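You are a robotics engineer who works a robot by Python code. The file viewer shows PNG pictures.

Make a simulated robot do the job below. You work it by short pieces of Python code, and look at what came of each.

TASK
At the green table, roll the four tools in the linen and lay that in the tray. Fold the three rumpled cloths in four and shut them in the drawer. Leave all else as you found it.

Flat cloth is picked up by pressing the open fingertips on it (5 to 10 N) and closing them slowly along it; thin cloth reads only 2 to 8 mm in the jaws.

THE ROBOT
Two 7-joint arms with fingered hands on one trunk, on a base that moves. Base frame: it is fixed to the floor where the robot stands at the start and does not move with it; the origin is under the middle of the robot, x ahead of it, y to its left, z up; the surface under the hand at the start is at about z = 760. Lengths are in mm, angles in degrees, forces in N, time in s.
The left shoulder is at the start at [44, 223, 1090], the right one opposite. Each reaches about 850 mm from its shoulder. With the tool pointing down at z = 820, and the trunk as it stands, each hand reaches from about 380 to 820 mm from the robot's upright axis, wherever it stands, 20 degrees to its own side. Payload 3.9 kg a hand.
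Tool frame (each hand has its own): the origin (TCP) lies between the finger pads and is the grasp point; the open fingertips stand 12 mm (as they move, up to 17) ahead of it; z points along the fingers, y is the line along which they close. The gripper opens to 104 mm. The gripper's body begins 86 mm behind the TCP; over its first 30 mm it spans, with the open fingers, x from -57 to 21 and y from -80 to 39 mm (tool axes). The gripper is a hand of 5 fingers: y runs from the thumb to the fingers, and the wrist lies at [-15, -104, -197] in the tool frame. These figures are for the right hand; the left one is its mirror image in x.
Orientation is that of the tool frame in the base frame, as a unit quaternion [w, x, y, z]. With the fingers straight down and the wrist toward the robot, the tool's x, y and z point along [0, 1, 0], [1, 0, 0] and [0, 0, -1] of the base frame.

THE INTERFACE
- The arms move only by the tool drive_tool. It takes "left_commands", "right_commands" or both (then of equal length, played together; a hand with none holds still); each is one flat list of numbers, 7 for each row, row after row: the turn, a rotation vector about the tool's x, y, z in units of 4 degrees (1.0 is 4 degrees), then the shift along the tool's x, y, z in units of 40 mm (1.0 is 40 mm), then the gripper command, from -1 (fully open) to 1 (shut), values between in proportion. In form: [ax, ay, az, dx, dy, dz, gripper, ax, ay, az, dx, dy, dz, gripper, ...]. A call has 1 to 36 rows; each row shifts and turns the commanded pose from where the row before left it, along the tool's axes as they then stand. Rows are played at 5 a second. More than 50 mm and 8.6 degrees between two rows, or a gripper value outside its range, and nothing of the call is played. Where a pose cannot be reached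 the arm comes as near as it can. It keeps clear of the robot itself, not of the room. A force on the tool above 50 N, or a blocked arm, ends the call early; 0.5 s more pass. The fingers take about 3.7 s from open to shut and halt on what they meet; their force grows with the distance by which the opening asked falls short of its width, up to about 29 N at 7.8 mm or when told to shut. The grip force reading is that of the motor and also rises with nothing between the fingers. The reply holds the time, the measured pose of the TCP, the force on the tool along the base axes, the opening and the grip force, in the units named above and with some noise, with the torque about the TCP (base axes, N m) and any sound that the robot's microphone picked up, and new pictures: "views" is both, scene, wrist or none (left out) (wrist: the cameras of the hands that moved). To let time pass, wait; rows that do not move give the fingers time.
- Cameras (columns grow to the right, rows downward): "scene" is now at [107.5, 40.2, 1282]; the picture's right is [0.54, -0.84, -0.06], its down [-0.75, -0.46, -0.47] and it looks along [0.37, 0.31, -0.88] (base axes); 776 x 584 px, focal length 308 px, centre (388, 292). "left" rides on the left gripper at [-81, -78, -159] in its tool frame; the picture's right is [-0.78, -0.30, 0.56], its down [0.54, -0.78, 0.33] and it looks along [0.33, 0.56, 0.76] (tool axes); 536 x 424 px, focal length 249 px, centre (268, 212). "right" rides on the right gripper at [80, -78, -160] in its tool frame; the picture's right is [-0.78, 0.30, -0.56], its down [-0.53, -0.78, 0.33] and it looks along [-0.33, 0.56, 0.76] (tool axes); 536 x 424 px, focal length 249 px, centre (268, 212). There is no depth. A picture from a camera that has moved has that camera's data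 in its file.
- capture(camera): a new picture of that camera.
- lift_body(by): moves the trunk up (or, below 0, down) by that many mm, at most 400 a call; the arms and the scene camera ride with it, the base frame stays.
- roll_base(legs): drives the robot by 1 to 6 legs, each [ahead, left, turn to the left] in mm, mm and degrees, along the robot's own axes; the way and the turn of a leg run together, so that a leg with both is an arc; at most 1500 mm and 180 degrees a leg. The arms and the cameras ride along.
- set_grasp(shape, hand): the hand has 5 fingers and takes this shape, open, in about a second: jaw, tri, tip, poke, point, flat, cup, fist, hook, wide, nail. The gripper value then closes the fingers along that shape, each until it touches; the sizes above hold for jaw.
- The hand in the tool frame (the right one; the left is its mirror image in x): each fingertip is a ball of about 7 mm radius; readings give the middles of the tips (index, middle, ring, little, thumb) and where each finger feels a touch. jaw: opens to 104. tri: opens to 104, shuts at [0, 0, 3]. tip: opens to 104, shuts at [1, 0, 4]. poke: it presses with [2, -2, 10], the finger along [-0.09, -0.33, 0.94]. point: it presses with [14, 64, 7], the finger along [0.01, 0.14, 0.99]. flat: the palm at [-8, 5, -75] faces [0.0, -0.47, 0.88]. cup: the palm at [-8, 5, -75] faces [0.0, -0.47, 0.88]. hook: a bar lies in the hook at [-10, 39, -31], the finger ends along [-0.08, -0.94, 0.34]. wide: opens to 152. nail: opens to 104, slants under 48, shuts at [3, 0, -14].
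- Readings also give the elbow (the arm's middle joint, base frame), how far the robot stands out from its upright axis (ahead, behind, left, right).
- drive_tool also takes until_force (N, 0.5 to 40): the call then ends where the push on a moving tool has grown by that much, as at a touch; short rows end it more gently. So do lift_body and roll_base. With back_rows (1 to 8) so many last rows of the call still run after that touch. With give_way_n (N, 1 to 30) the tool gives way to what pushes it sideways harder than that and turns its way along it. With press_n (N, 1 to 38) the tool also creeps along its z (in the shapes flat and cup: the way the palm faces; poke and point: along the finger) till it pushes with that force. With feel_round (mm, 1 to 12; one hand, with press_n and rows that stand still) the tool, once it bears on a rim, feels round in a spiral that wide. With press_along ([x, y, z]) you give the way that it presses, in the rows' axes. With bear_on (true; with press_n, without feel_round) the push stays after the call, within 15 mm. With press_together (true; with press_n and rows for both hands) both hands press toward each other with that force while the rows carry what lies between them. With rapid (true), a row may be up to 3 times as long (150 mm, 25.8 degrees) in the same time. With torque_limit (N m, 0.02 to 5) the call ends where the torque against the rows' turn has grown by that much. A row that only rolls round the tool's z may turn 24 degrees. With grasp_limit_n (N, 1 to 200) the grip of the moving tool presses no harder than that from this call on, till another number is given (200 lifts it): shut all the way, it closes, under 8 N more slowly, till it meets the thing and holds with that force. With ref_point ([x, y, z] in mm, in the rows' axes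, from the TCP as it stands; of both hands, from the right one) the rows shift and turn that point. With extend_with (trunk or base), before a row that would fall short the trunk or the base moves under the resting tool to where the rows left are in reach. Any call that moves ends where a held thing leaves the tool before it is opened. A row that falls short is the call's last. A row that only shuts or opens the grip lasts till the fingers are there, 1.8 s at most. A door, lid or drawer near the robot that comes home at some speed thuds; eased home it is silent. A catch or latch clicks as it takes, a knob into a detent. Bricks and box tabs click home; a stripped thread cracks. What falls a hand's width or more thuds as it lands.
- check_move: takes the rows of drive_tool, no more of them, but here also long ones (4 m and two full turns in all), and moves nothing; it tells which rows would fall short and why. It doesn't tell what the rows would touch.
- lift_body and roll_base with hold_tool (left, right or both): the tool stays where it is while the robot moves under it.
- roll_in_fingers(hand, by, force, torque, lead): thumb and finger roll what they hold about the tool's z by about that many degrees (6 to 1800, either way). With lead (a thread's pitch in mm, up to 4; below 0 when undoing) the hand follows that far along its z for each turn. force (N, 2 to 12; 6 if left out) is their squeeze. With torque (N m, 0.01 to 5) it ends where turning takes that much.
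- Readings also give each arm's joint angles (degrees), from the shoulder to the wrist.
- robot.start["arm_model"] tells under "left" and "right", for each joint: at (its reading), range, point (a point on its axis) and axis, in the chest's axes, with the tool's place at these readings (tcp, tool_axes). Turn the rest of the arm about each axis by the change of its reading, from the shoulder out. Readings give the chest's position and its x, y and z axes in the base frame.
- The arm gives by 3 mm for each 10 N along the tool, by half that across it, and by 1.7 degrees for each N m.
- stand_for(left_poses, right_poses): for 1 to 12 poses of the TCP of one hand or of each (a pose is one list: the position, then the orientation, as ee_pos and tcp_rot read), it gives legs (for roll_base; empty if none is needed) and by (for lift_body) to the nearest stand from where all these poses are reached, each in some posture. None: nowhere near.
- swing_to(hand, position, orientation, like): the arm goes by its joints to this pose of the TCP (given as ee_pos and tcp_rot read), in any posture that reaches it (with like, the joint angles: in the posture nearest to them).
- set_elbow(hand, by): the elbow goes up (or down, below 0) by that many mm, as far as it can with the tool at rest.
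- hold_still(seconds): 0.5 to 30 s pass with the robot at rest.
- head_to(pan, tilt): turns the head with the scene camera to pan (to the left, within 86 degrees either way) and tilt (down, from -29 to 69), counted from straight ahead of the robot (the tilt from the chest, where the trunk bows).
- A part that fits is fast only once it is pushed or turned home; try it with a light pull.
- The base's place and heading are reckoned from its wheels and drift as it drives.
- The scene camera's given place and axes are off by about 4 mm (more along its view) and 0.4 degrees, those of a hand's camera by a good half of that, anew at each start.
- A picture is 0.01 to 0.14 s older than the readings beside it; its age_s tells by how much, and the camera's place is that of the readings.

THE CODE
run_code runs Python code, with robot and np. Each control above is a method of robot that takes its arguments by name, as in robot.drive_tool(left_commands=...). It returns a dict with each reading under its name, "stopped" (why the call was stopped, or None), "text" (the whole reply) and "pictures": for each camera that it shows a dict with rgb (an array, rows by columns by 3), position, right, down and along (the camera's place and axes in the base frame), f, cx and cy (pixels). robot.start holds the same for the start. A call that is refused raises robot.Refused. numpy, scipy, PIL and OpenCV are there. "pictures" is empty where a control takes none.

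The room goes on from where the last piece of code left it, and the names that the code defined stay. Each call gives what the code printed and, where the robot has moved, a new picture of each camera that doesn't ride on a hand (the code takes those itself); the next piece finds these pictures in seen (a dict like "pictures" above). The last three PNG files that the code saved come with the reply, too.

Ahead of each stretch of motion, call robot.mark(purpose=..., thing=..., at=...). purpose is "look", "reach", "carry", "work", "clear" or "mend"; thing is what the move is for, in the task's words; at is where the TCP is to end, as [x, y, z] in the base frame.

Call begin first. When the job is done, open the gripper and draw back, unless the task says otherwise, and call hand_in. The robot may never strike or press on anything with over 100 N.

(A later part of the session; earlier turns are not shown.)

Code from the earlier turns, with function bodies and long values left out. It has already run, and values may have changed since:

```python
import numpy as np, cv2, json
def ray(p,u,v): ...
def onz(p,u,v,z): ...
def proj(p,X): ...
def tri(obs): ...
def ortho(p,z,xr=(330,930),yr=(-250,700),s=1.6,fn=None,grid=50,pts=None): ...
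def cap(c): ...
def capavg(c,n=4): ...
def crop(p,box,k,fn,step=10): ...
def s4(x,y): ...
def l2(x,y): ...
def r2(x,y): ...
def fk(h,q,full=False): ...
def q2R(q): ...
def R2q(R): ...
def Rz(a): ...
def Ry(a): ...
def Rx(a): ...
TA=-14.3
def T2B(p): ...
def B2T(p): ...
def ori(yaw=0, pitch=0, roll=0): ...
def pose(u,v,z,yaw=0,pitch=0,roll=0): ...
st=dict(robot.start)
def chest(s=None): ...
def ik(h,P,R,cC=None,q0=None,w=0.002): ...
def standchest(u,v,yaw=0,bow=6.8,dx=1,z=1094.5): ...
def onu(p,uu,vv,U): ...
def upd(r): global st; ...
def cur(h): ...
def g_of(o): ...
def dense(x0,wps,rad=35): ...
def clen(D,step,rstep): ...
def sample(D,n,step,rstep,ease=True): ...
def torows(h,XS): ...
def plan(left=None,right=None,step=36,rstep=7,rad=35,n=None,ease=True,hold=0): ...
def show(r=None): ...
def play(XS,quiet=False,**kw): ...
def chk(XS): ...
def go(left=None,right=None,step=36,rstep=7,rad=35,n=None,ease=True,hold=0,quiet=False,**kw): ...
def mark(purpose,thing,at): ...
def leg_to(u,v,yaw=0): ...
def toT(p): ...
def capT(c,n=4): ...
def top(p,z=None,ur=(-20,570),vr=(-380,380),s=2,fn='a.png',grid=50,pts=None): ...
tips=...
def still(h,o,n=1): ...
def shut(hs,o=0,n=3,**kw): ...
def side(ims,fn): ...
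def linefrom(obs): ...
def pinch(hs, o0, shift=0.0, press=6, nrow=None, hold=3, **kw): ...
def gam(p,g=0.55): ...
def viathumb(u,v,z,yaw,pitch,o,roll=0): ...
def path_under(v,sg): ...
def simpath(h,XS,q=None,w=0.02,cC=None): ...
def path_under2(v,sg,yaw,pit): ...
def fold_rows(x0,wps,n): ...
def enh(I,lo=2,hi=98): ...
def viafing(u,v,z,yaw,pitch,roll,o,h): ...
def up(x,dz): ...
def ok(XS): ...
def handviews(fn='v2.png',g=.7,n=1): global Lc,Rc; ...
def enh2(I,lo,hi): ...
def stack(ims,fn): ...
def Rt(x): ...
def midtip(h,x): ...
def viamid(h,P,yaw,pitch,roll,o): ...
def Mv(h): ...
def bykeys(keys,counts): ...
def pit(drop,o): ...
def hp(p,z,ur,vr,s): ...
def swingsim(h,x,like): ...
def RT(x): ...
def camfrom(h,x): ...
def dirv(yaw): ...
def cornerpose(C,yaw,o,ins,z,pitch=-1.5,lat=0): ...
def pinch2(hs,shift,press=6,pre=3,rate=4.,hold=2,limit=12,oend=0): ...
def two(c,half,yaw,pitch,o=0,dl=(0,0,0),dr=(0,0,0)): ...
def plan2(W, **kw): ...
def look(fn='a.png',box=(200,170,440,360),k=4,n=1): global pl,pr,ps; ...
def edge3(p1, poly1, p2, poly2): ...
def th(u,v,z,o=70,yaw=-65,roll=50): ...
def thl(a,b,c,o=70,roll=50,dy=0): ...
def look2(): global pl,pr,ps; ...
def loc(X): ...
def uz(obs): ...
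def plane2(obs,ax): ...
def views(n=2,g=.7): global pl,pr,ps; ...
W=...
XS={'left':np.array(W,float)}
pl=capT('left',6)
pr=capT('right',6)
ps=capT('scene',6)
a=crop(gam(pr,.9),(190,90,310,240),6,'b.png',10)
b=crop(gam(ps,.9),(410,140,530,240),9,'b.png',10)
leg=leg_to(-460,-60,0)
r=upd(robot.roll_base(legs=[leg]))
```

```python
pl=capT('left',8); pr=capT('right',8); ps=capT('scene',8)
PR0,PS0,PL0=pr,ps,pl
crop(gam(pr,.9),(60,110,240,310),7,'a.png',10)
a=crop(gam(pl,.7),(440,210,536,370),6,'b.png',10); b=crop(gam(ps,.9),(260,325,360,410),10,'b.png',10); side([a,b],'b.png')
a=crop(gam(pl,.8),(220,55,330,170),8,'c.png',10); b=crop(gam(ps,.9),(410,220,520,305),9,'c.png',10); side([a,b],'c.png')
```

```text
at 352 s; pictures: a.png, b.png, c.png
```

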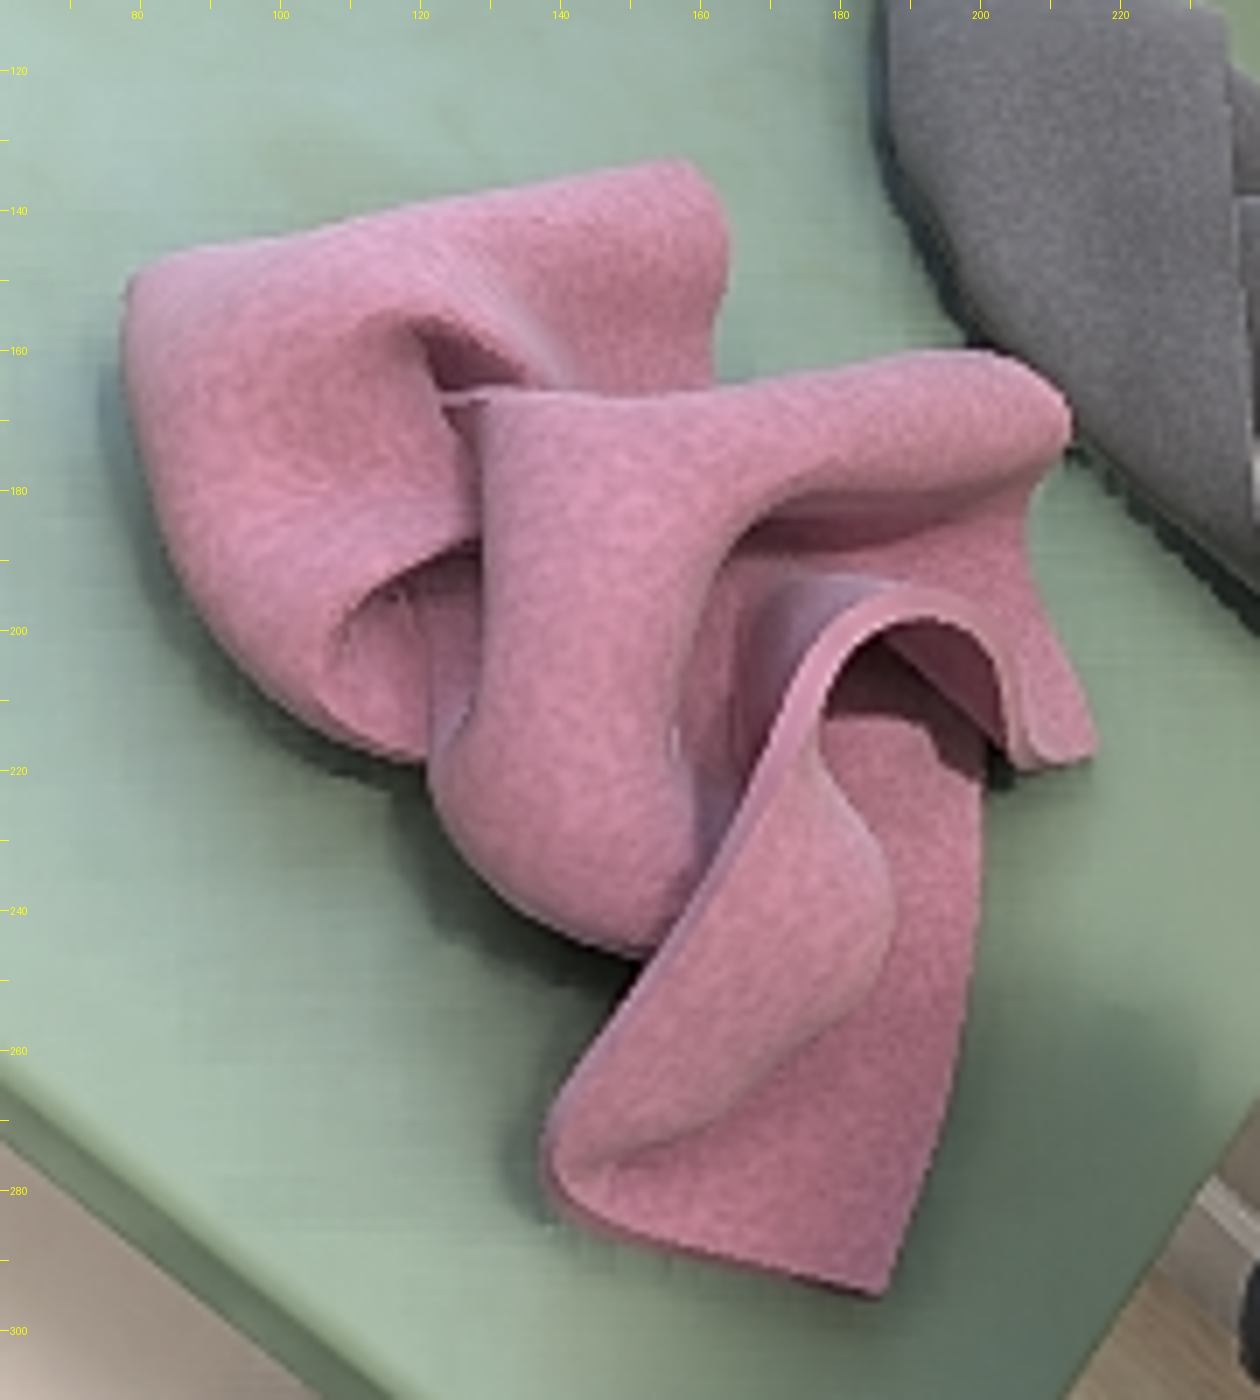

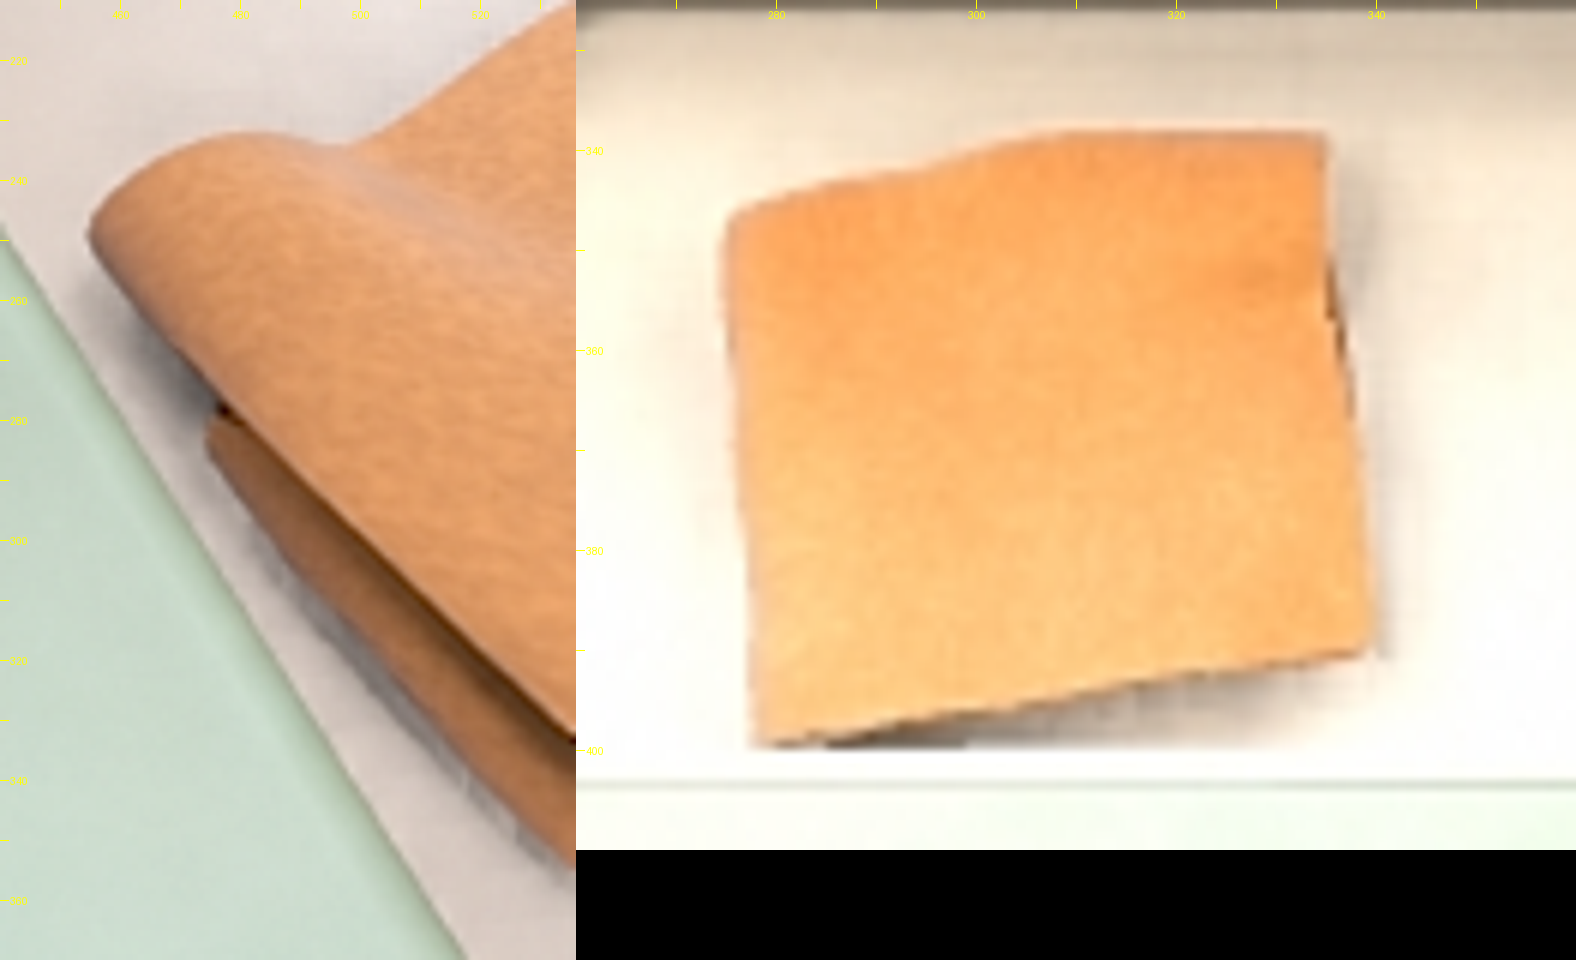

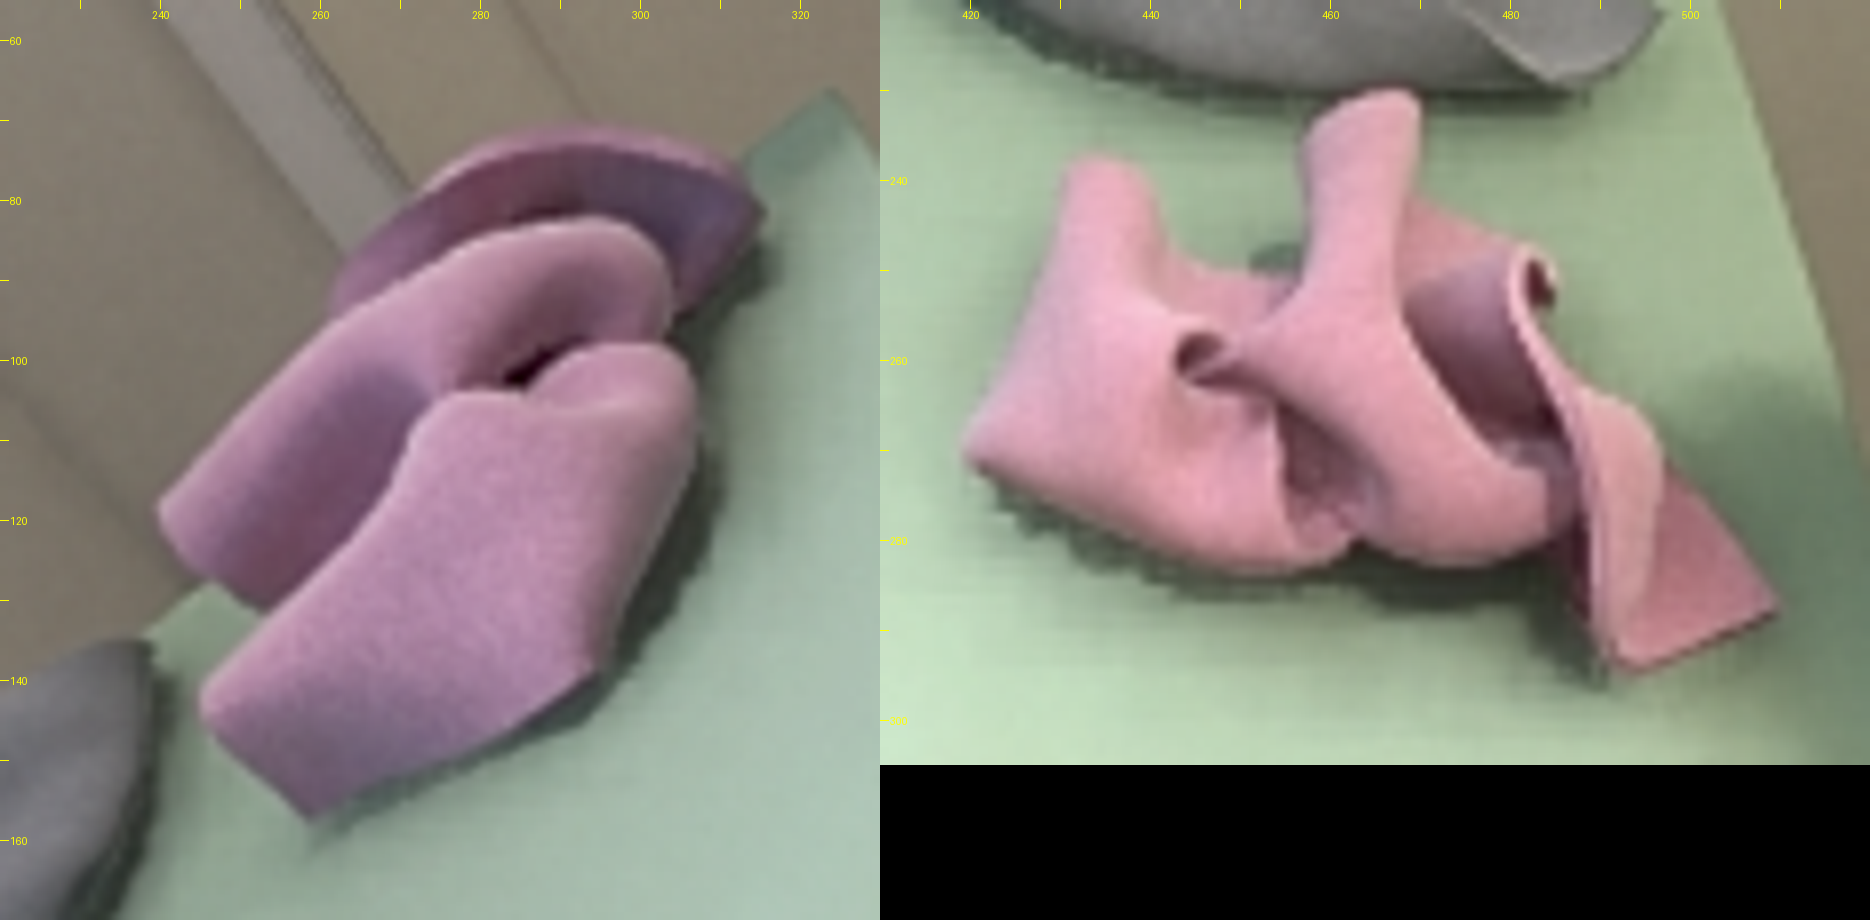

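```python
np.set_printoptions(suppress=True,precision=1)
print('orange lower end',onz(pl,475,281,633),onz(pl,475,281,638),' top end',onz(pl,455,249,640),onz(pl,455,249,646), tri([(pl,456,248),(ps,335,339)]))
print('P1',tri([(pr,186,294.5),(ps,509.7,287.7)]),onz(pr,186,294.5,762))
print('bend',tri([(pr,139,277),(ps,490.5,292.5)]),tri([(pr,139,277),(pl,315,81.5)]))
print('P2',onz(pr,216,218,763),onz(pr,206,219,763),onz(pr,206,188,763), proj(ps,onz(pr,216,218,763)))
print('looptop',tri([(pr,190,196),(ps,482,247)]))
print('far loop',tri([(pr,212,170),(ps,469,231)]),tri([(pr,212,170),(pl,240,119)]))
print('left loop',tri([(pr,159,134),(ps,432,237.5)]),tri([(pr,159,134),(pl,245,142)]))
print('left low',onz(pl,259,157.5,762), onz(pl,294,139,765), 'tip', tri([(pr,79,150),(ps,419.5,270.5)]))
top(gam(pr,.9),763,(0,220),(-360,-100),5,'a.png',20)
```

```text
orange lower end [-21.4  85.7 633. ] [-21.  88. 638.]  top end [-22.1  51.6 640. ] [-21.6  55.1 646. ] (array([-21.7,  59.8, 655.6]), [array([-0.4, -0.1]), array([-0.1,  0.1])])
P1 (array([  44.2, -316.3,  764.4]), [array([-0.2,  1.4]), array([-0.4, -0.5])]) [  46.5 -315.9  762. ]
bend (array([  24.6, -270.3,  773.4]), [array([-0.1,  0.3]), array([-0.1, -0.1])]) (array([  24.6, -269.8,  768.3]), [array([-2. ,  1.7]), array([-1.2,  0.4])])
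P2 [ 149.8 -282.6  763. ] [ 136.9 -274.4  763. ] [ 177.2 -243.5  763. ] [484.1 250.6]
looptop (array([  89.6, -249.8,  833.8]), [array([ 2.1, -2.6]), array([0.1, 1.6])])
far loop (array([ 159.7, -238.4,  812.7]), [array([ 1. , -0.8]), array([-0.1,  0.7])]) (array([ 163.2, -237.5,  808.2]), [array([ 0.3, -0.3]), array([0.3, 0.1])])
left loop (array([ 162.4, -160.2,  790.9]), [array([ 0.7, -0.7]), array([-0. ,  0.5])]) (array([ 156.9, -162.4,  794. ]), [array([-0.2,  0.2]), array([-0.2,  0. ])])
left low [ 152.5 -151.1  762. ] [  81.4 -125.6  765. ] tip (array([  87.3, -129.9,  765.3]), [array([ 0.8, -1. ]), array([0.1, 0.6])])
at 352 s; pictures: a.png
```

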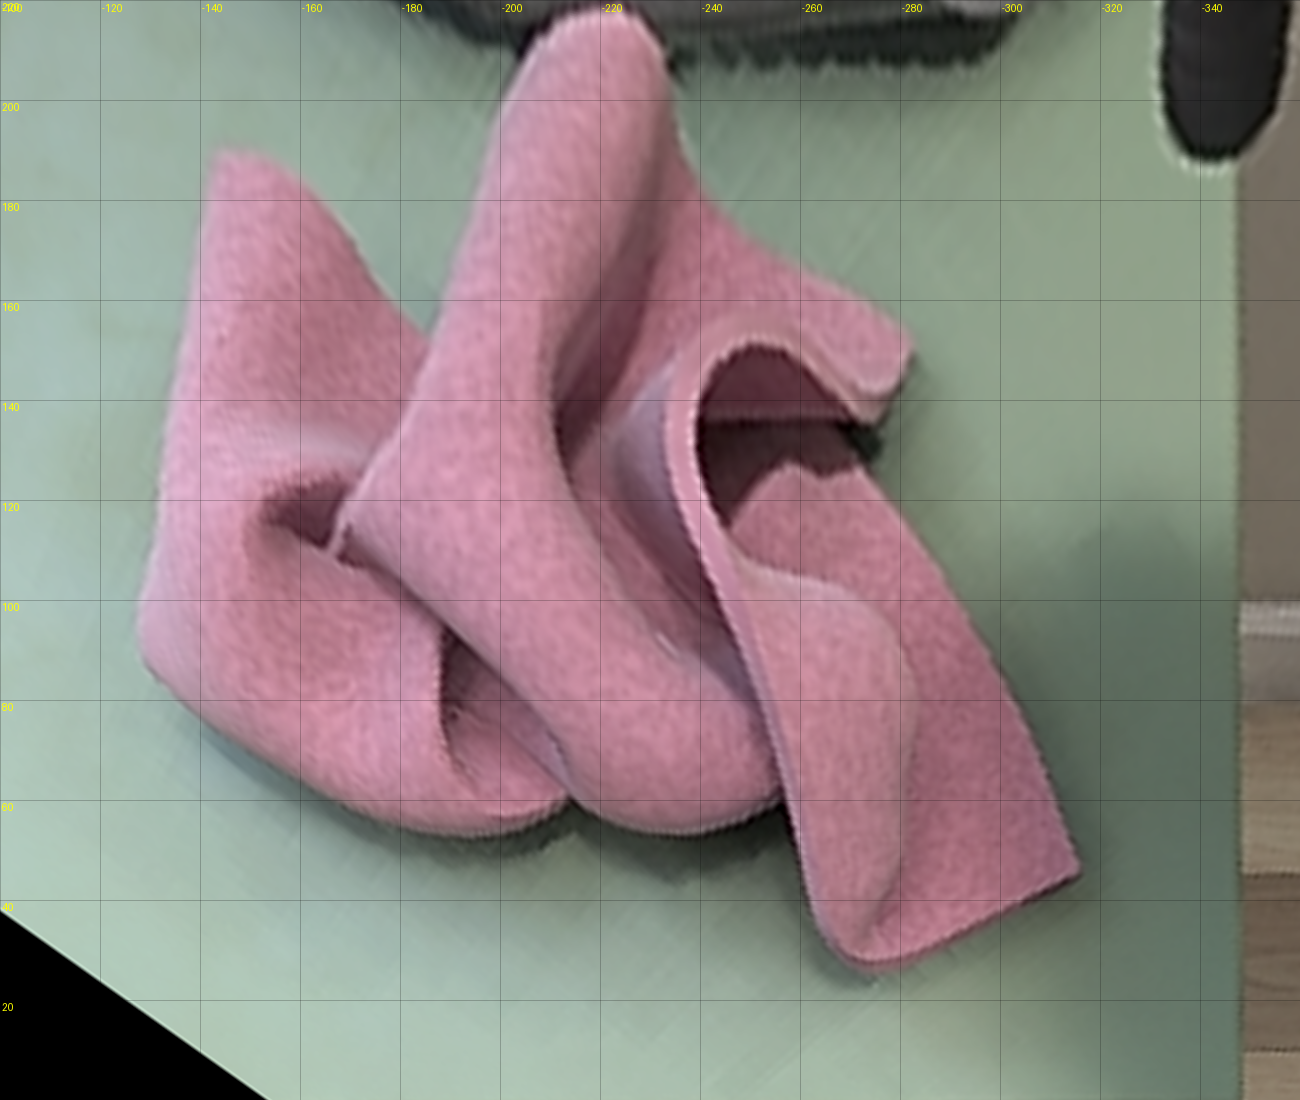

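```python
belly_s=[(488,264),(492,264.5),(495,267),(496.7,272),(496,280),(494.5,287),(492,291)]
belly_r=[(176,218),(181,226),(186,234),(187.8,241),(186,248),(180,255),(172,261),(160,270),(145,276)]
print(edge3(ps,belly_s,pr,belly_r))
edge_s=[(490.5,292),(489.3,286),(489,279),(488,272),(486,266),(483,260),(480.5,253),(481,248.5),(484,248)]
edge_r=[(139,277),(140,269),(150,253),(160,239),(167,226),(173,213),(179,201),(186,196),(194,195),(201,199),(204,207),(206,219)]
print(edge3(ps,edge_s,pr,edge_r))
print([onz(pl,*a,766).round(0) for a in [(315,82),(311,87),(305,94)]],[onz(ps,*a,764).round(0) for a in [(489.5,292),(486,284),(484,279)]])
print(st['right_fingertips'],st['left_fingertips'])
for j in robot.start['arm_model']['right']['joints'] if 'joints' in robot.start['arm_model']['right'] else []: print(j)
print(robot.start['arm_model']['right'])
```

```text
[[  72.7 -265.7  806.2]
 [  68.3 -272.   809.8]
 [  66.  -279.1  804.6]
 [  57.4 -282.4  799. ]
 [  43.5 -280.6  790.5]
 [  29.5 -276.1  785.6]
 [  28.1 -273.6  774.3]]
[[  24.5 -270.   774.9]
 [  29.9 -264.9  788.5]
 [  37.3 -262.2  801.8]
 [  47.5 -259.5  811.5]
 [  57.1 -255.6  818.4]
 [  68.7 -250.5  823.1]
 [  83.5 -247.   827.5]
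 [  99.3 -251.7  823.7]
 [  95.6 -255.8  829.1]]
[array([  23., -272.,  766.]), array([  33., -264.,  766.]), array([  47., -253.,  766.])] [array([  32., -272.,  764.]), array([  53., -269.,  764.]), array([  66., -267.,  764.])]
[[4.9, 28.7, 4.2], [-11.1, 30.0, 4.1], [-28.1, 29.2, -0.6], [-42.4, 31.8, -12.9], [-0.5, -30.0, 3.8]] [[-6.4, 30.4, 3.5], [10.2, 30.3, 4.5], [28.3, 30.5, 1.1], [43.4, 33.1, -11.7], [-0.3, -30.4, 3.2]]
{'at': [84.78, 25.18, -79.1, 110.18, -135.21, 93.32, -100.81], 'range': [[-66.0, 170.0], [-23.0, 147.0], [-147.0, 147.0], [2.0, 144.0], [-164.0, 164.0], [-115.0, 115.0], [-172.0, 172.0]], 'point': [[39.2, -154.3, 0.4], [39.2, -223.8, 0.4], [127.8, -265.6, -7.7], [343.1, -345.4, -23.4], [372.3, -252.3, -7.5], [392.0, -50.7, 27.5], [430.1, -50.8, -12.1]], 'axis': [[0.0001, -1.0, -0.0007], [-0.0903, 0.0007, -0.9959], [0.9013, -0.4254, -0.082], [0.0085, -0.1718, 0.9851], [0.0957, 0.9807, 0.1702], [-0.7073, 0.1873, -0.6816], [0.6937, -0.0016, -0.7203]], 'slides': [False, False, False, False, False, False, False], 'tcp': [519.4, -36.0, -155.7], 'tool_axes': [[0.001, 1.0, -0.0013], [0.9927, -0.0008, 0.1205], [0.1205, -0.0014, -0.9927]]}
at 352 s; pictures: none, as the robot has not moved
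```

```python
print(onz(pr,229,271,760),onz(pr,205,305,760),onz(pr,240,256,760))
F0=np.array([58,-291.]); F1=F0-dirv(67)*56
A=[viafing(F0[0]-6,F0[1]-14,820,52,14,0,66,'right'),viafing(F0[0],F0[1],778,62,14,0,74,'right'),viafing(F1[0],F1[1],771,62,35,0,44,'right'),viafing(F1[0],F1[1],772,62,55,0,20,'right'),
 [40,-330,850,55,50,0,0],[90,-200,1000,25,35,0,0],[110,-70,1090,0,30,0,0]]
D=dense(cur('right'),A,20); X=sample(D,30,36,7,False)
for x,(q,e) in zip(X,simpath('right',X)): print(x.round(0),q,e)
ok({'right':X})
```

```text
[ 104.5 -339.6  760. ] [  52.4 -339.4  760. ] [ 133.2 -340.2  760. ]
[  48. -331.  869.   21.   12.    0.   49.] [ 86  73 -87 117  57 -41  36] 0.0
[  44. -331.  859.   27.   13.    0.   52.] [ 85  74 -88 115  64 -36  25] 0.0
[  39. -332.  849.   33.   13.    0.   55.] [ 85  75 -89 113  74 -32  12] 0.0
[  35. -333.  838.   38.   13.    0.   59.] [ 83  75 -89 111  85 -29  -4] 0.0
[  31. -333.  828.   44.   14.    0.   62.] [ 80  75 -88 108  98 -29 -21] 0.0
[  27. -334.  817.   50.   14.    0.   65.] [ 77  74 -85 104 109 -31 -37] 0.0
[  29. -332.  798.   56.   14.    0.   69.] [ 73  71 -83  99 118 -34 -50] 0.0
[  33. -330.  774.   61.   15.    0.   72.] [ 68  68 -80  93 125 -38 -64] 0.0
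[  31. -339.  767.   62.   21.    0.   65.] [ 61  68 -74  90 137 -39 -78] 0.0
[  27. -349.  763.   62.   26.    0.   56.] [ 53  69 -68  87 148 -41 -90] 0.0
[  23. -359.  759.   62.   32.    0.   48.] [  47   69  -63   83  157  -45 -101] 0.0
[  22. -362.  758.   62.   38.    0.   41.] [  41   67  -59   80  164  -49 -109] 0.0
[  24. -359.  759.   62.   44.    0.   34.] [  33   63  -48   77  164  -54 -111] 0.0
[  26. -356.  759.   62.   49.    0.   27.] [  28   59  -40   73  164  -59 -113] 0.0
[  29. -350.  772.   61.   54.    0.   18.] [  25   56  -34   73  164  -60 -113] 0.0
[  33. -342.  800.   59.   53.    0.   11.] [  24   59  -32   81  164  -53 -109] 0.0
[  37. -335.  829.   57.   51.    0.    5.] [  24   63  -32   88  164  -45 -106] 0.0
[  42. -324.  855.   54.   49.    0.    0.] [  25   67  -32   95  163  -36 -101] 0.0
[  49. -306.  878.   49.   47.    0.    0.] [ 30  69 -36 103 160 -25 -94] 0.0
[  56. -287.  899.   45.   45.    0.    0.] [ 42  72 -48 109 154 -13 -84] 0.0
[  64. -268.  921.   41.   43.    0.    0.] [ 74  75 -82 115 157   0 -79] 0.1
[  71. -250.  943.   36.   41.    0.    0.] [ 107   71 -115  119  164   11  -76] 0.0
[  78. -231.  965.   32.   39.    0.    0.] [ 130   60 -138  121  164   22  -62] 0.0
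[  85. -212.  986.   28.   36.    0.    0.] [ 139   50 -147  122  164   28  -50] 9.0
[  91. -191. 1006.   23.   35.    0.    0.] [ 140   45 -147  121  164   32  -45] 27.8
[  95. -167. 1023.   19.   34.    0.    0.] [ 141   40 -147  120  164   35  -39] 46.1
[  99. -143. 1040.   14.   33.    0.    0.] [ 142   36 -147  119  164   37  -33] 65.3
[ 103. -118. 1057.    9.   32.    0.    0.] [ 144   31 -147  116  164   35  -27] 84.9
[ 106.  -94. 1073.    5.   31.    0.    0.] [ 146   26 -147  112  164   29  -20] 104.2
[ 110.  -70. 1090.    0.   30.    0.    0.] [ 150   19 -147  102  164   12   -7] 121.4
at 352 s; pictures: scene
```

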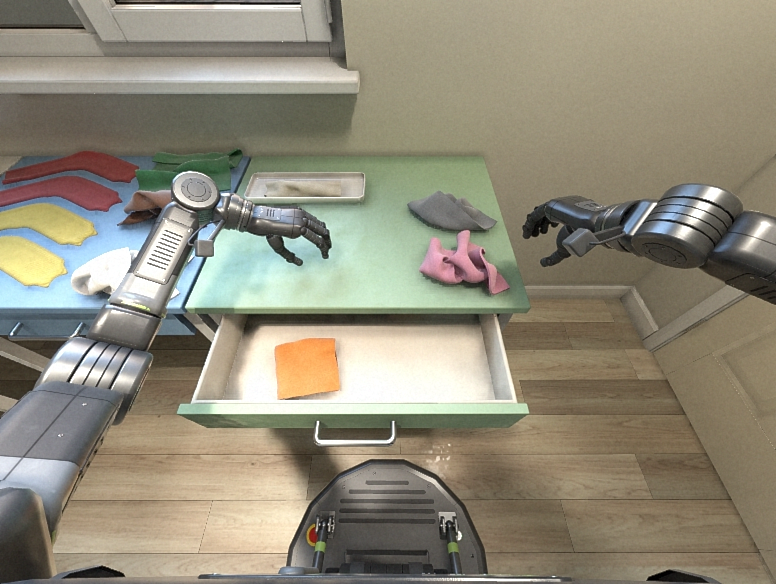

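```python
print(onz(pr,231.4,279.3,760),onz(pr,212,308.5,760),onz(pr,240,267,760))
for yw,pe in ((55,48),(50,48)):
    A=[viafing(F0[0]-6,F0[1]-14,820,yw-8,14,0,70,'right'),viafing(F0[0],F0[1],778,yw,14,0,80,'right'),viafing(F1[0],F1[1],771,yw,33,0,48,'right'),viafing(F1[0],F1[1],772,yw,pe,0,20,'right'),
     [45,-330,830,yw-3,30,0,0],[80,-260,920,30,10,0,0],[110,-150,1030,5,10,10,0],[120,-70,1090,0,15,15,0]]
    D=dense(cur('right'),A,20); X=sample(D,26,36,7,False)
    print(yw)
    for x,(q,e) in list(zip(X,simpath('right',X)))[4:]: print(x.round(0),q,e)
```

```text
[  98. -348.  760.] [  54.6 -348.   760. ] [ 120.1 -348.5  760. ]
55
[  23. -332.  809.   47.   14.    0.   71.] [ 77  74 -87 106 104 -28 -31] 0.0
[  27. -329.  778.   53.   14.    0.   77.] [ 70  71 -83 100 116 -30 -50] 0.0
[  25. -340.  766.   55.   20.    0.   69.] [ 59  71 -75  96 133 -30 -70] 0.0
[  21. -352.  761.   55.   27.    0.   58.] [ 48  72 -65  93 149 -32 -89] 0.0
[  19. -361.  758.   55.   33.    0.   47.] [  38   71  -57   89  161  -36 -103] 0.0
[  21. -359.  759.   55.   40.    0.   36.] [  28   67  -45   86  164  -41 -108] 0.0
[  26. -352.  764.   55.   46.    0.   22.] [  22   62  -36   84  164  -45 -111] 0.0
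[  34. -343.  790.   54.   41.    0.   12.] [  28   67  -40   91  158  -37 -101] 0.0
[  40. -335.  814.   53.   34.    0.    5.] [ 39  71 -49  96 147 -31 -84] 0.0
[  48. -324.  837.   50.   28.    0.    0.] [ 52  72 -58 101 128 -27 -60] 0.0
[  55. -309.  857.   45.   24.    0.    0.] [ 61  72 -64 106 103 -27 -30] 0.0
[  63. -294.  876.   41.   20.    0.    0.] [ 66  69 -64 109  83 -34  -5] 0.0
[  71. -279.  896.   36.   15.    0.    0.] [ 71  64 -64 111  73 -44  10] 0.0
[  78. -263.  916.   31.   11.    0.    0.] [ 76  59 -64 110  68 -55  20] 0.0
[  85. -241.  939.   26.   10.    2.    0.] [ 80  54 -64 110  64 -62  30] 0.0
[  91. -218.  962.   20.   10.    4.    0.] [ 83  49 -63 109  62 -68  38] 0.0
[  98. -195.  985.   15.   10.    6.    0.] [ 86  45 -63 108  59 -73  46] 0.0
[ 104. -172. 1008.   10.   10.    8.    0.] [ 89  40 -63 106  57 -78  53] 0.0
[ 110. -148. 1030.    5.   10.   10.    0.] [ 92  35 -63 103  55 -82  59] 0.0
[ 113. -123. 1051.    3.   12.   12.    0.] [ 94  31 -63 102  54 -83  63] 0.0
[ 117.  -96. 1070.    2.   13.   13.    0.] [ 96  27 -63  99  52 -84  67] 0.0
[ 120.  -70. 1090.    0.   15.   15.    0.] [ 98  22 -63  97  50 -85  70] 0.0
50
[  22. -328.  793.   46.   14.    0.   75.] [ 76  74 -90 107 100 -24 -26] 0.0
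[  24. -331.  768.   50.   17.    0.   75.] [ 66  72 -82 101 117 -24 -50] 0.0
[  21. -343.  764.   50.   23.    0.   65.] [ 52  73 -70  99 136 -23 -72] 0.0
[  18. -355.  760.   50.   29.    0.   54.] [ 38  73 -57  96 153 -26 -92] 0.0
[  17. -360.  758.   50.   35.    0.   44.] [  28   71  -48   93  164  -30 -105] 0.0
[  21. -356.  760.   50.   41.    0.   32.] [  19   66  -35   90  164  -35 -109] 0.0
[  27. -349.  771.   50.   45.    0.   18.] [  16   63  -31   90  164  -36 -110] 0.0
[  34. -341.  794.   49.   39.    0.   10.] [ 25  69 -38  96 158 -28 -98] 0.0
[  41. -334.  817.   48.   33.    0.    4.] [ 39  73 -51 101 143 -23 -78] 0.0
[  49. -322.  840.   45.   28.    0.    0.] [ 54  74 -62 105 117 -21 -46] 0.0
[  57. -306.  861.   41.   23.    0.    0.] [ 61  72 -64 109  89 -27 -13] 0.0
[  65. -290.  882.   37.   18.    0.    0.] [ 66  68 -62 111  75 -38   5] 0.0
[  73. -273.  903.   33.   14.    0.    0.] [ 72  62 -62 111  69 -49  16] 0.0
[  81. -255.  925.   29.   10.    1.    0.] [ 77  57 -63 110  66 -59  24] 0.0
[  87. -233.  947.   24.   10.    2.    0.] [ 80  52 -62 109  63 -65  32] 0.0
[  93. -211.  969.   19.   10.    4.    0.] [ 83  48 -62 109  61 -70  40] 0.0
[  99. -189.  991.   14.   10.    6.    0.] [ 86  43 -62 107  58 -75  48] 0.0
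[ 105. -168. 1012.    9.   10.    8.    0.] [ 89  39 -62 105  57 -79  54] 0.0
[ 110. -145. 1033.    5.   10.   10.    0.] [ 92  34 -62 103  55 -82  60] 0.0
[ 114. -120. 1052.    3.   12.   12.    0.] [ 94  30 -62 101  53 -84  63] 0.0
[ 117.  -95. 1071.    2.   13.   13.    0.] [ 96  26 -62  99  51 -85  67] 0.0
[ 120.  -70. 1090.    0.   15.   15.    0.] [ 98  22 -63  97  49 -86  69] 0.0
at 352 s; pictures: none, as the robot has not moved
```

```python
yw=58
F0=np.array([59,-292.])
A=[viafing(F0[0]-4,F0[1]-16,815,yw-6,13,0,70,'right'),viafing(F0[0],F0[1]-2,779,yw,13,0,76,'right')]
mark('reach','pink cloth',A[-1])
XS=plan(right=A,step=22,rstep=5,n=12)
if ok(XS): r=play(XS,grasp_limit_n=14)
print(tips('right').round(1))
pr=capT('right',3); ps=capT('scene',3)
a=crop(gam(pr,.8),(100,130,340,350),4,'a.png',20); b=crop(gam(ps,.8),(440,230,580,360),6.5,'a.png',10); side([a,b],'a.png')
```

```text
L [ 98.1 100.5 797.4 -82.6  19.6  -0.2] w 43.5 gf 0.1 F [-0.7, -0.2, 0.0] q [ 52  28 -26  69  92 -82 -69]
R [  32.6 -330.5  772.4   58.1   12.9    0.3] w 75.6 gf 0.1 F [-0.3, 0.3, -0.9] q [ 71  68 -84  95 121 -35 -56]
t 355.2 stopped: None
  | right joints allow a turn about the tool's z of: [10.0, -140.0]
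[[  51.7 -289.5  778.7]
 [  65.5 -298.8  778.6]
 [  80.  -307.6  782.7]
 [  91.9 -317.   796.5]
 [   9.6 -368.   759.1]]
Traceback (most recent call last):
  File "code152", line 9, in <module>
    a=crop(gam(pr,.8),(100,130,340,350),4,'a.png',20); b=crop(gam(ps,.8),(440,230,580,360),6.5,'a.png',10); side([a,b],'a.png')
                                                         ~~~~^^^^^^^^^^^^^^^^^^^^^^^^^^^^^^^^^^^^^^^^^^^^^
  File "code3", line 4, in crop
    I=Image.fromarray(p['rgb']).crop(box).resize(((box[2]-box[0])*k,(box[3]-box[1])*k),Image.BICUBIC)
TypeError: 'float' object cannot be interpreted as an integer
at 355 s; pictures: scene, a.png
```

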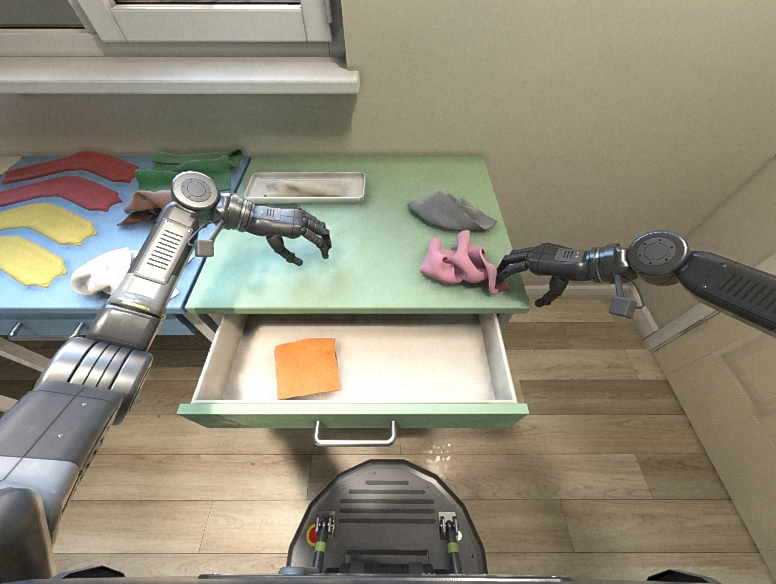

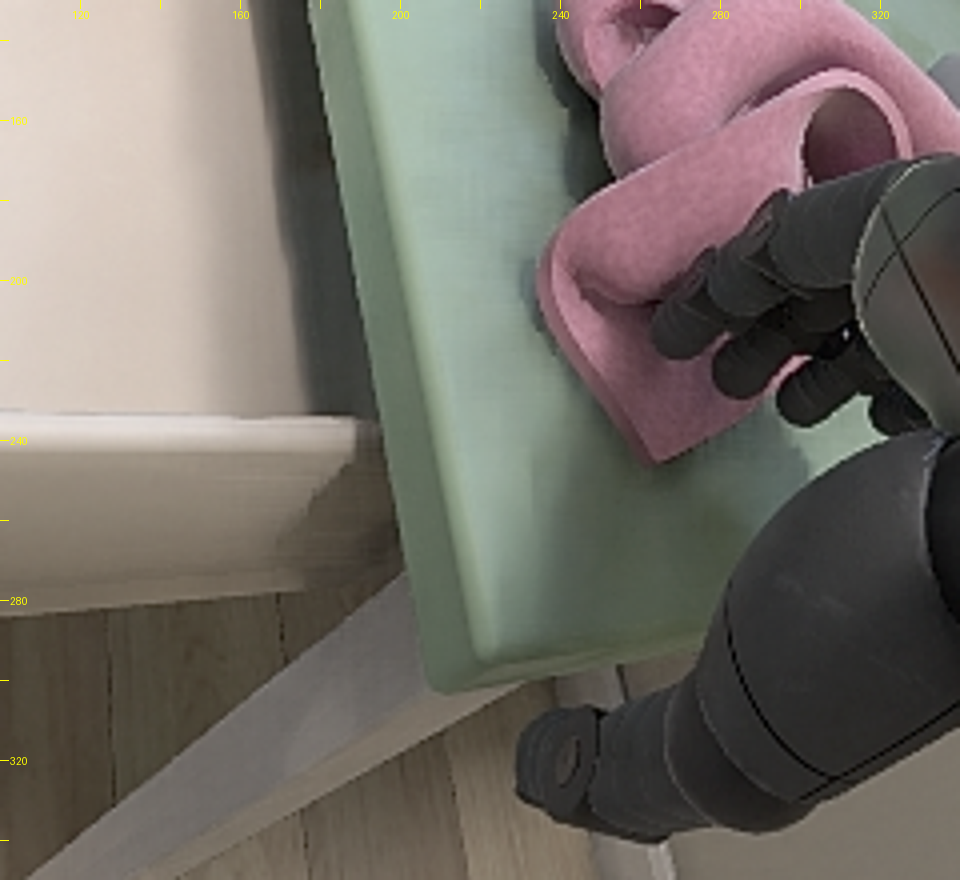

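```python
print(onz(pr,263.5,245.5,762),onz(pr,260,292,757),onz(pr,222,294,759))
F0=np.array([59.5,-292.]); F1=F0-dirv(66)*55
mark('work','pink cloth',viafing(F1[0],F1[1],771,yw,33,0,50,'right'))
X=[viafing(F0[0],F0[1],774,yw,13,0,76,'right')]+[viafing(F0[0],F0[1],771,yw,13,0,76,'right')]*3
n=9
for i in range(1,n+1):
    t=i/n; t=t*t*(3-2*t)*.5+t*.5
    F=F0+(F1-F0)*t; X.append(viafing(F[0],F[1],771,yw,13+20*t,0,76-26*t,'right'))
XS={'right':np.array(X)}
r=play(XS,press_n=4); print(r.get('right_touch')); print(tips('right').round(1))
pr=capT('right',3); ps=capT('scene',3)
a=crop(gam(pr,.8),(140,130,380,350),4,'a.png',20); b=crop(gam(ps,.8),(440,230,590,360),6,'a.png',10); side([a,b],'a.png')
```

```text
[  45.6 -314.9  762. ] [  33.2 -351.6  757. ] [  -1.1 -349.4  759. ]
L [ 98.1 100.5 797.3 -82.7  19.7  -0.2] w 43.5 gf 0.0 F [-0.7, 0.1, 0.1] q [ 52  28 -26  69  92 -82 -69]
R [  20.6 -363.1  753.7   58.    33.2   -0.2] w 52.4 gf 0.1 F [0.0, 0.8, 2.3] q [  42   70  -60   86  161  -40 -104]
t 358.4 stopped: None
  | right joints allow a turn about the tool's z of: [50.0, -120.0]
None
[[  32.5 -332.5  770. ]
 [  47.3 -341.5  770.7]
 [  57.2 -355.8  770.3]
 [  68.6 -368.6  782.9]
 [   7.6 -382.6  734.8]]
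at 358 s; pictures: scene, a.png
```

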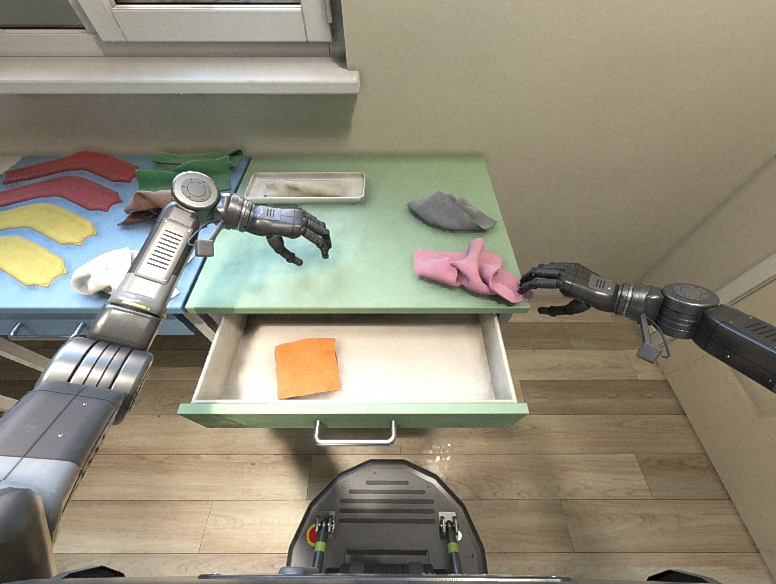

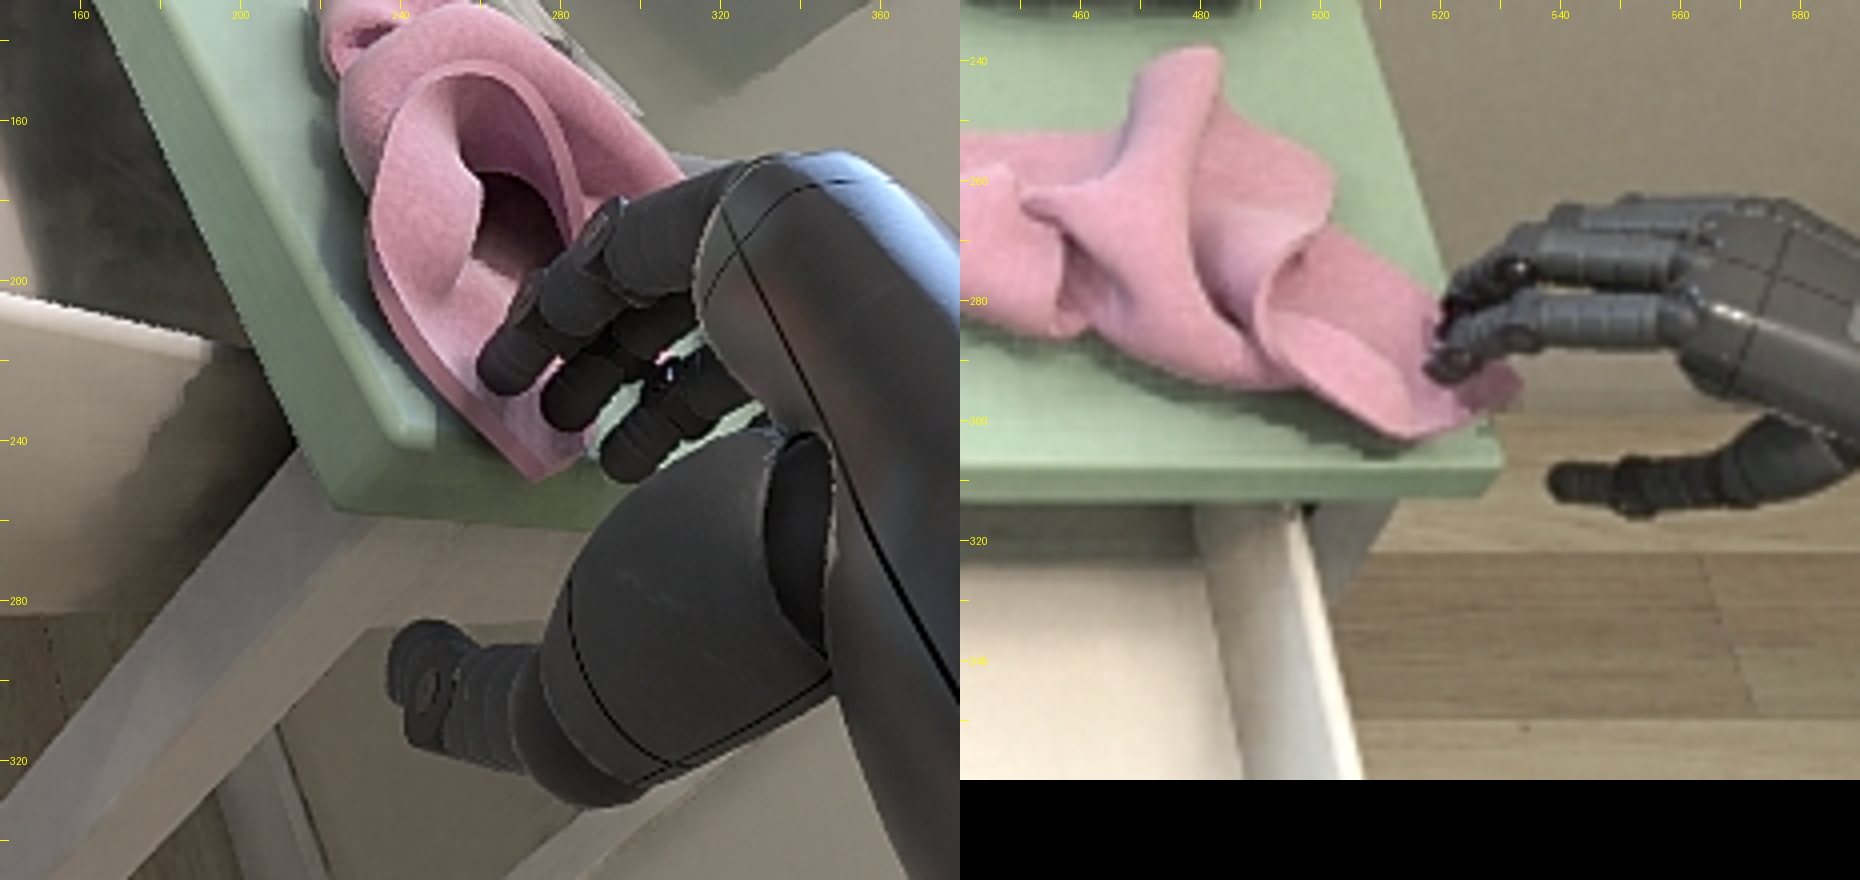

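```python
print(tri([(pr,274,250),(ps,533.7,294)]),onz(pr,274,250,762),onz(ps,533.7,294,764))
print(tri([(pr,232.5,188),(ps,493,290)]), onz(ps,514,303,770))
```

```text
(array([  25.9, -362.3,  763.3]), [array([ 1.9, -0.1]), array([-0.4,  0.6])]) [  25.6 -361.4  762. ] [  26.9 -363.1  764. ]
(array([  33.3, -278.9,  760.4]), [array([ 5.8, -0.4]), array([-1. ,  2.5])]) [   0.8 -314.   770. ]
at 358 s; pictures: none, as the robot has not moved
```

```python
mark('reach','pink cloth',[30,-352,770])
Fa=np.array([39.7,-337.]); Fb=Fa-dirv(68)*10
X=[]
for t,p,o in ((.3,37,48),(.65,41,45),(1,45,41),(1,48,36),(1,48,30.5),(1,48,25),(1,48,19.5)):
    F=Fa+(Fb-Fa)*t; X.append(viafing(F[0],F[1],770.3,yw,p,0,o,'right'))
for z,o in ((771.5,14),(773.5,8.5),(776,3),(777,0),(777,0),(777,0)):
    X.append(viafing(Fb[0],Fb[1]-(z-770.3)*.2,z,yw,48,0,o,'right'))
XS={'right':np.array(X)}
if ok(XS): r=play(XS,grasp_limit_n=14); print(r.get('right_touch')); print(tips('right').round(1))
pr=capT('right',3); ps=capT('scene',3)
a=crop(gam(pr,.8),(140,130,380,350),4,'a.png',20); b=crop(gam(ps,.8),(440,230,590,360),6,'a.png',10); side([a,b],'a.png')
```

```text
L [ 98.1 100.5 797.2 -82.6  19.6  -0.2] w 43.5 gf 0.1 F [-0.8, 0.0, -0.3] q [ 52  28 -26  68  92 -82 -69]
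R [  29.  -353.1  771.8   58.    48.    -0. ] w 0.0 gf 5.2 F [0.1, 0.3, 0.4] q [  19   56  -24   80  152  -53 -103]
t 361.6 stopped: None
  | right joints allow a turn about the tool's z of: [70.0, -110.0]
[None, None, None, None, [3.0, -8.1, 8.5]]
[[  26.7 -345.2  771.3]
 [  40.3 -354.8  770.1]
 [  51.6 -367.   771.8]
 [  61.7 -382.5  781.3]
 [  26.9 -357.1  759.7]]
at 362 s; pictures: scene, a.png
```

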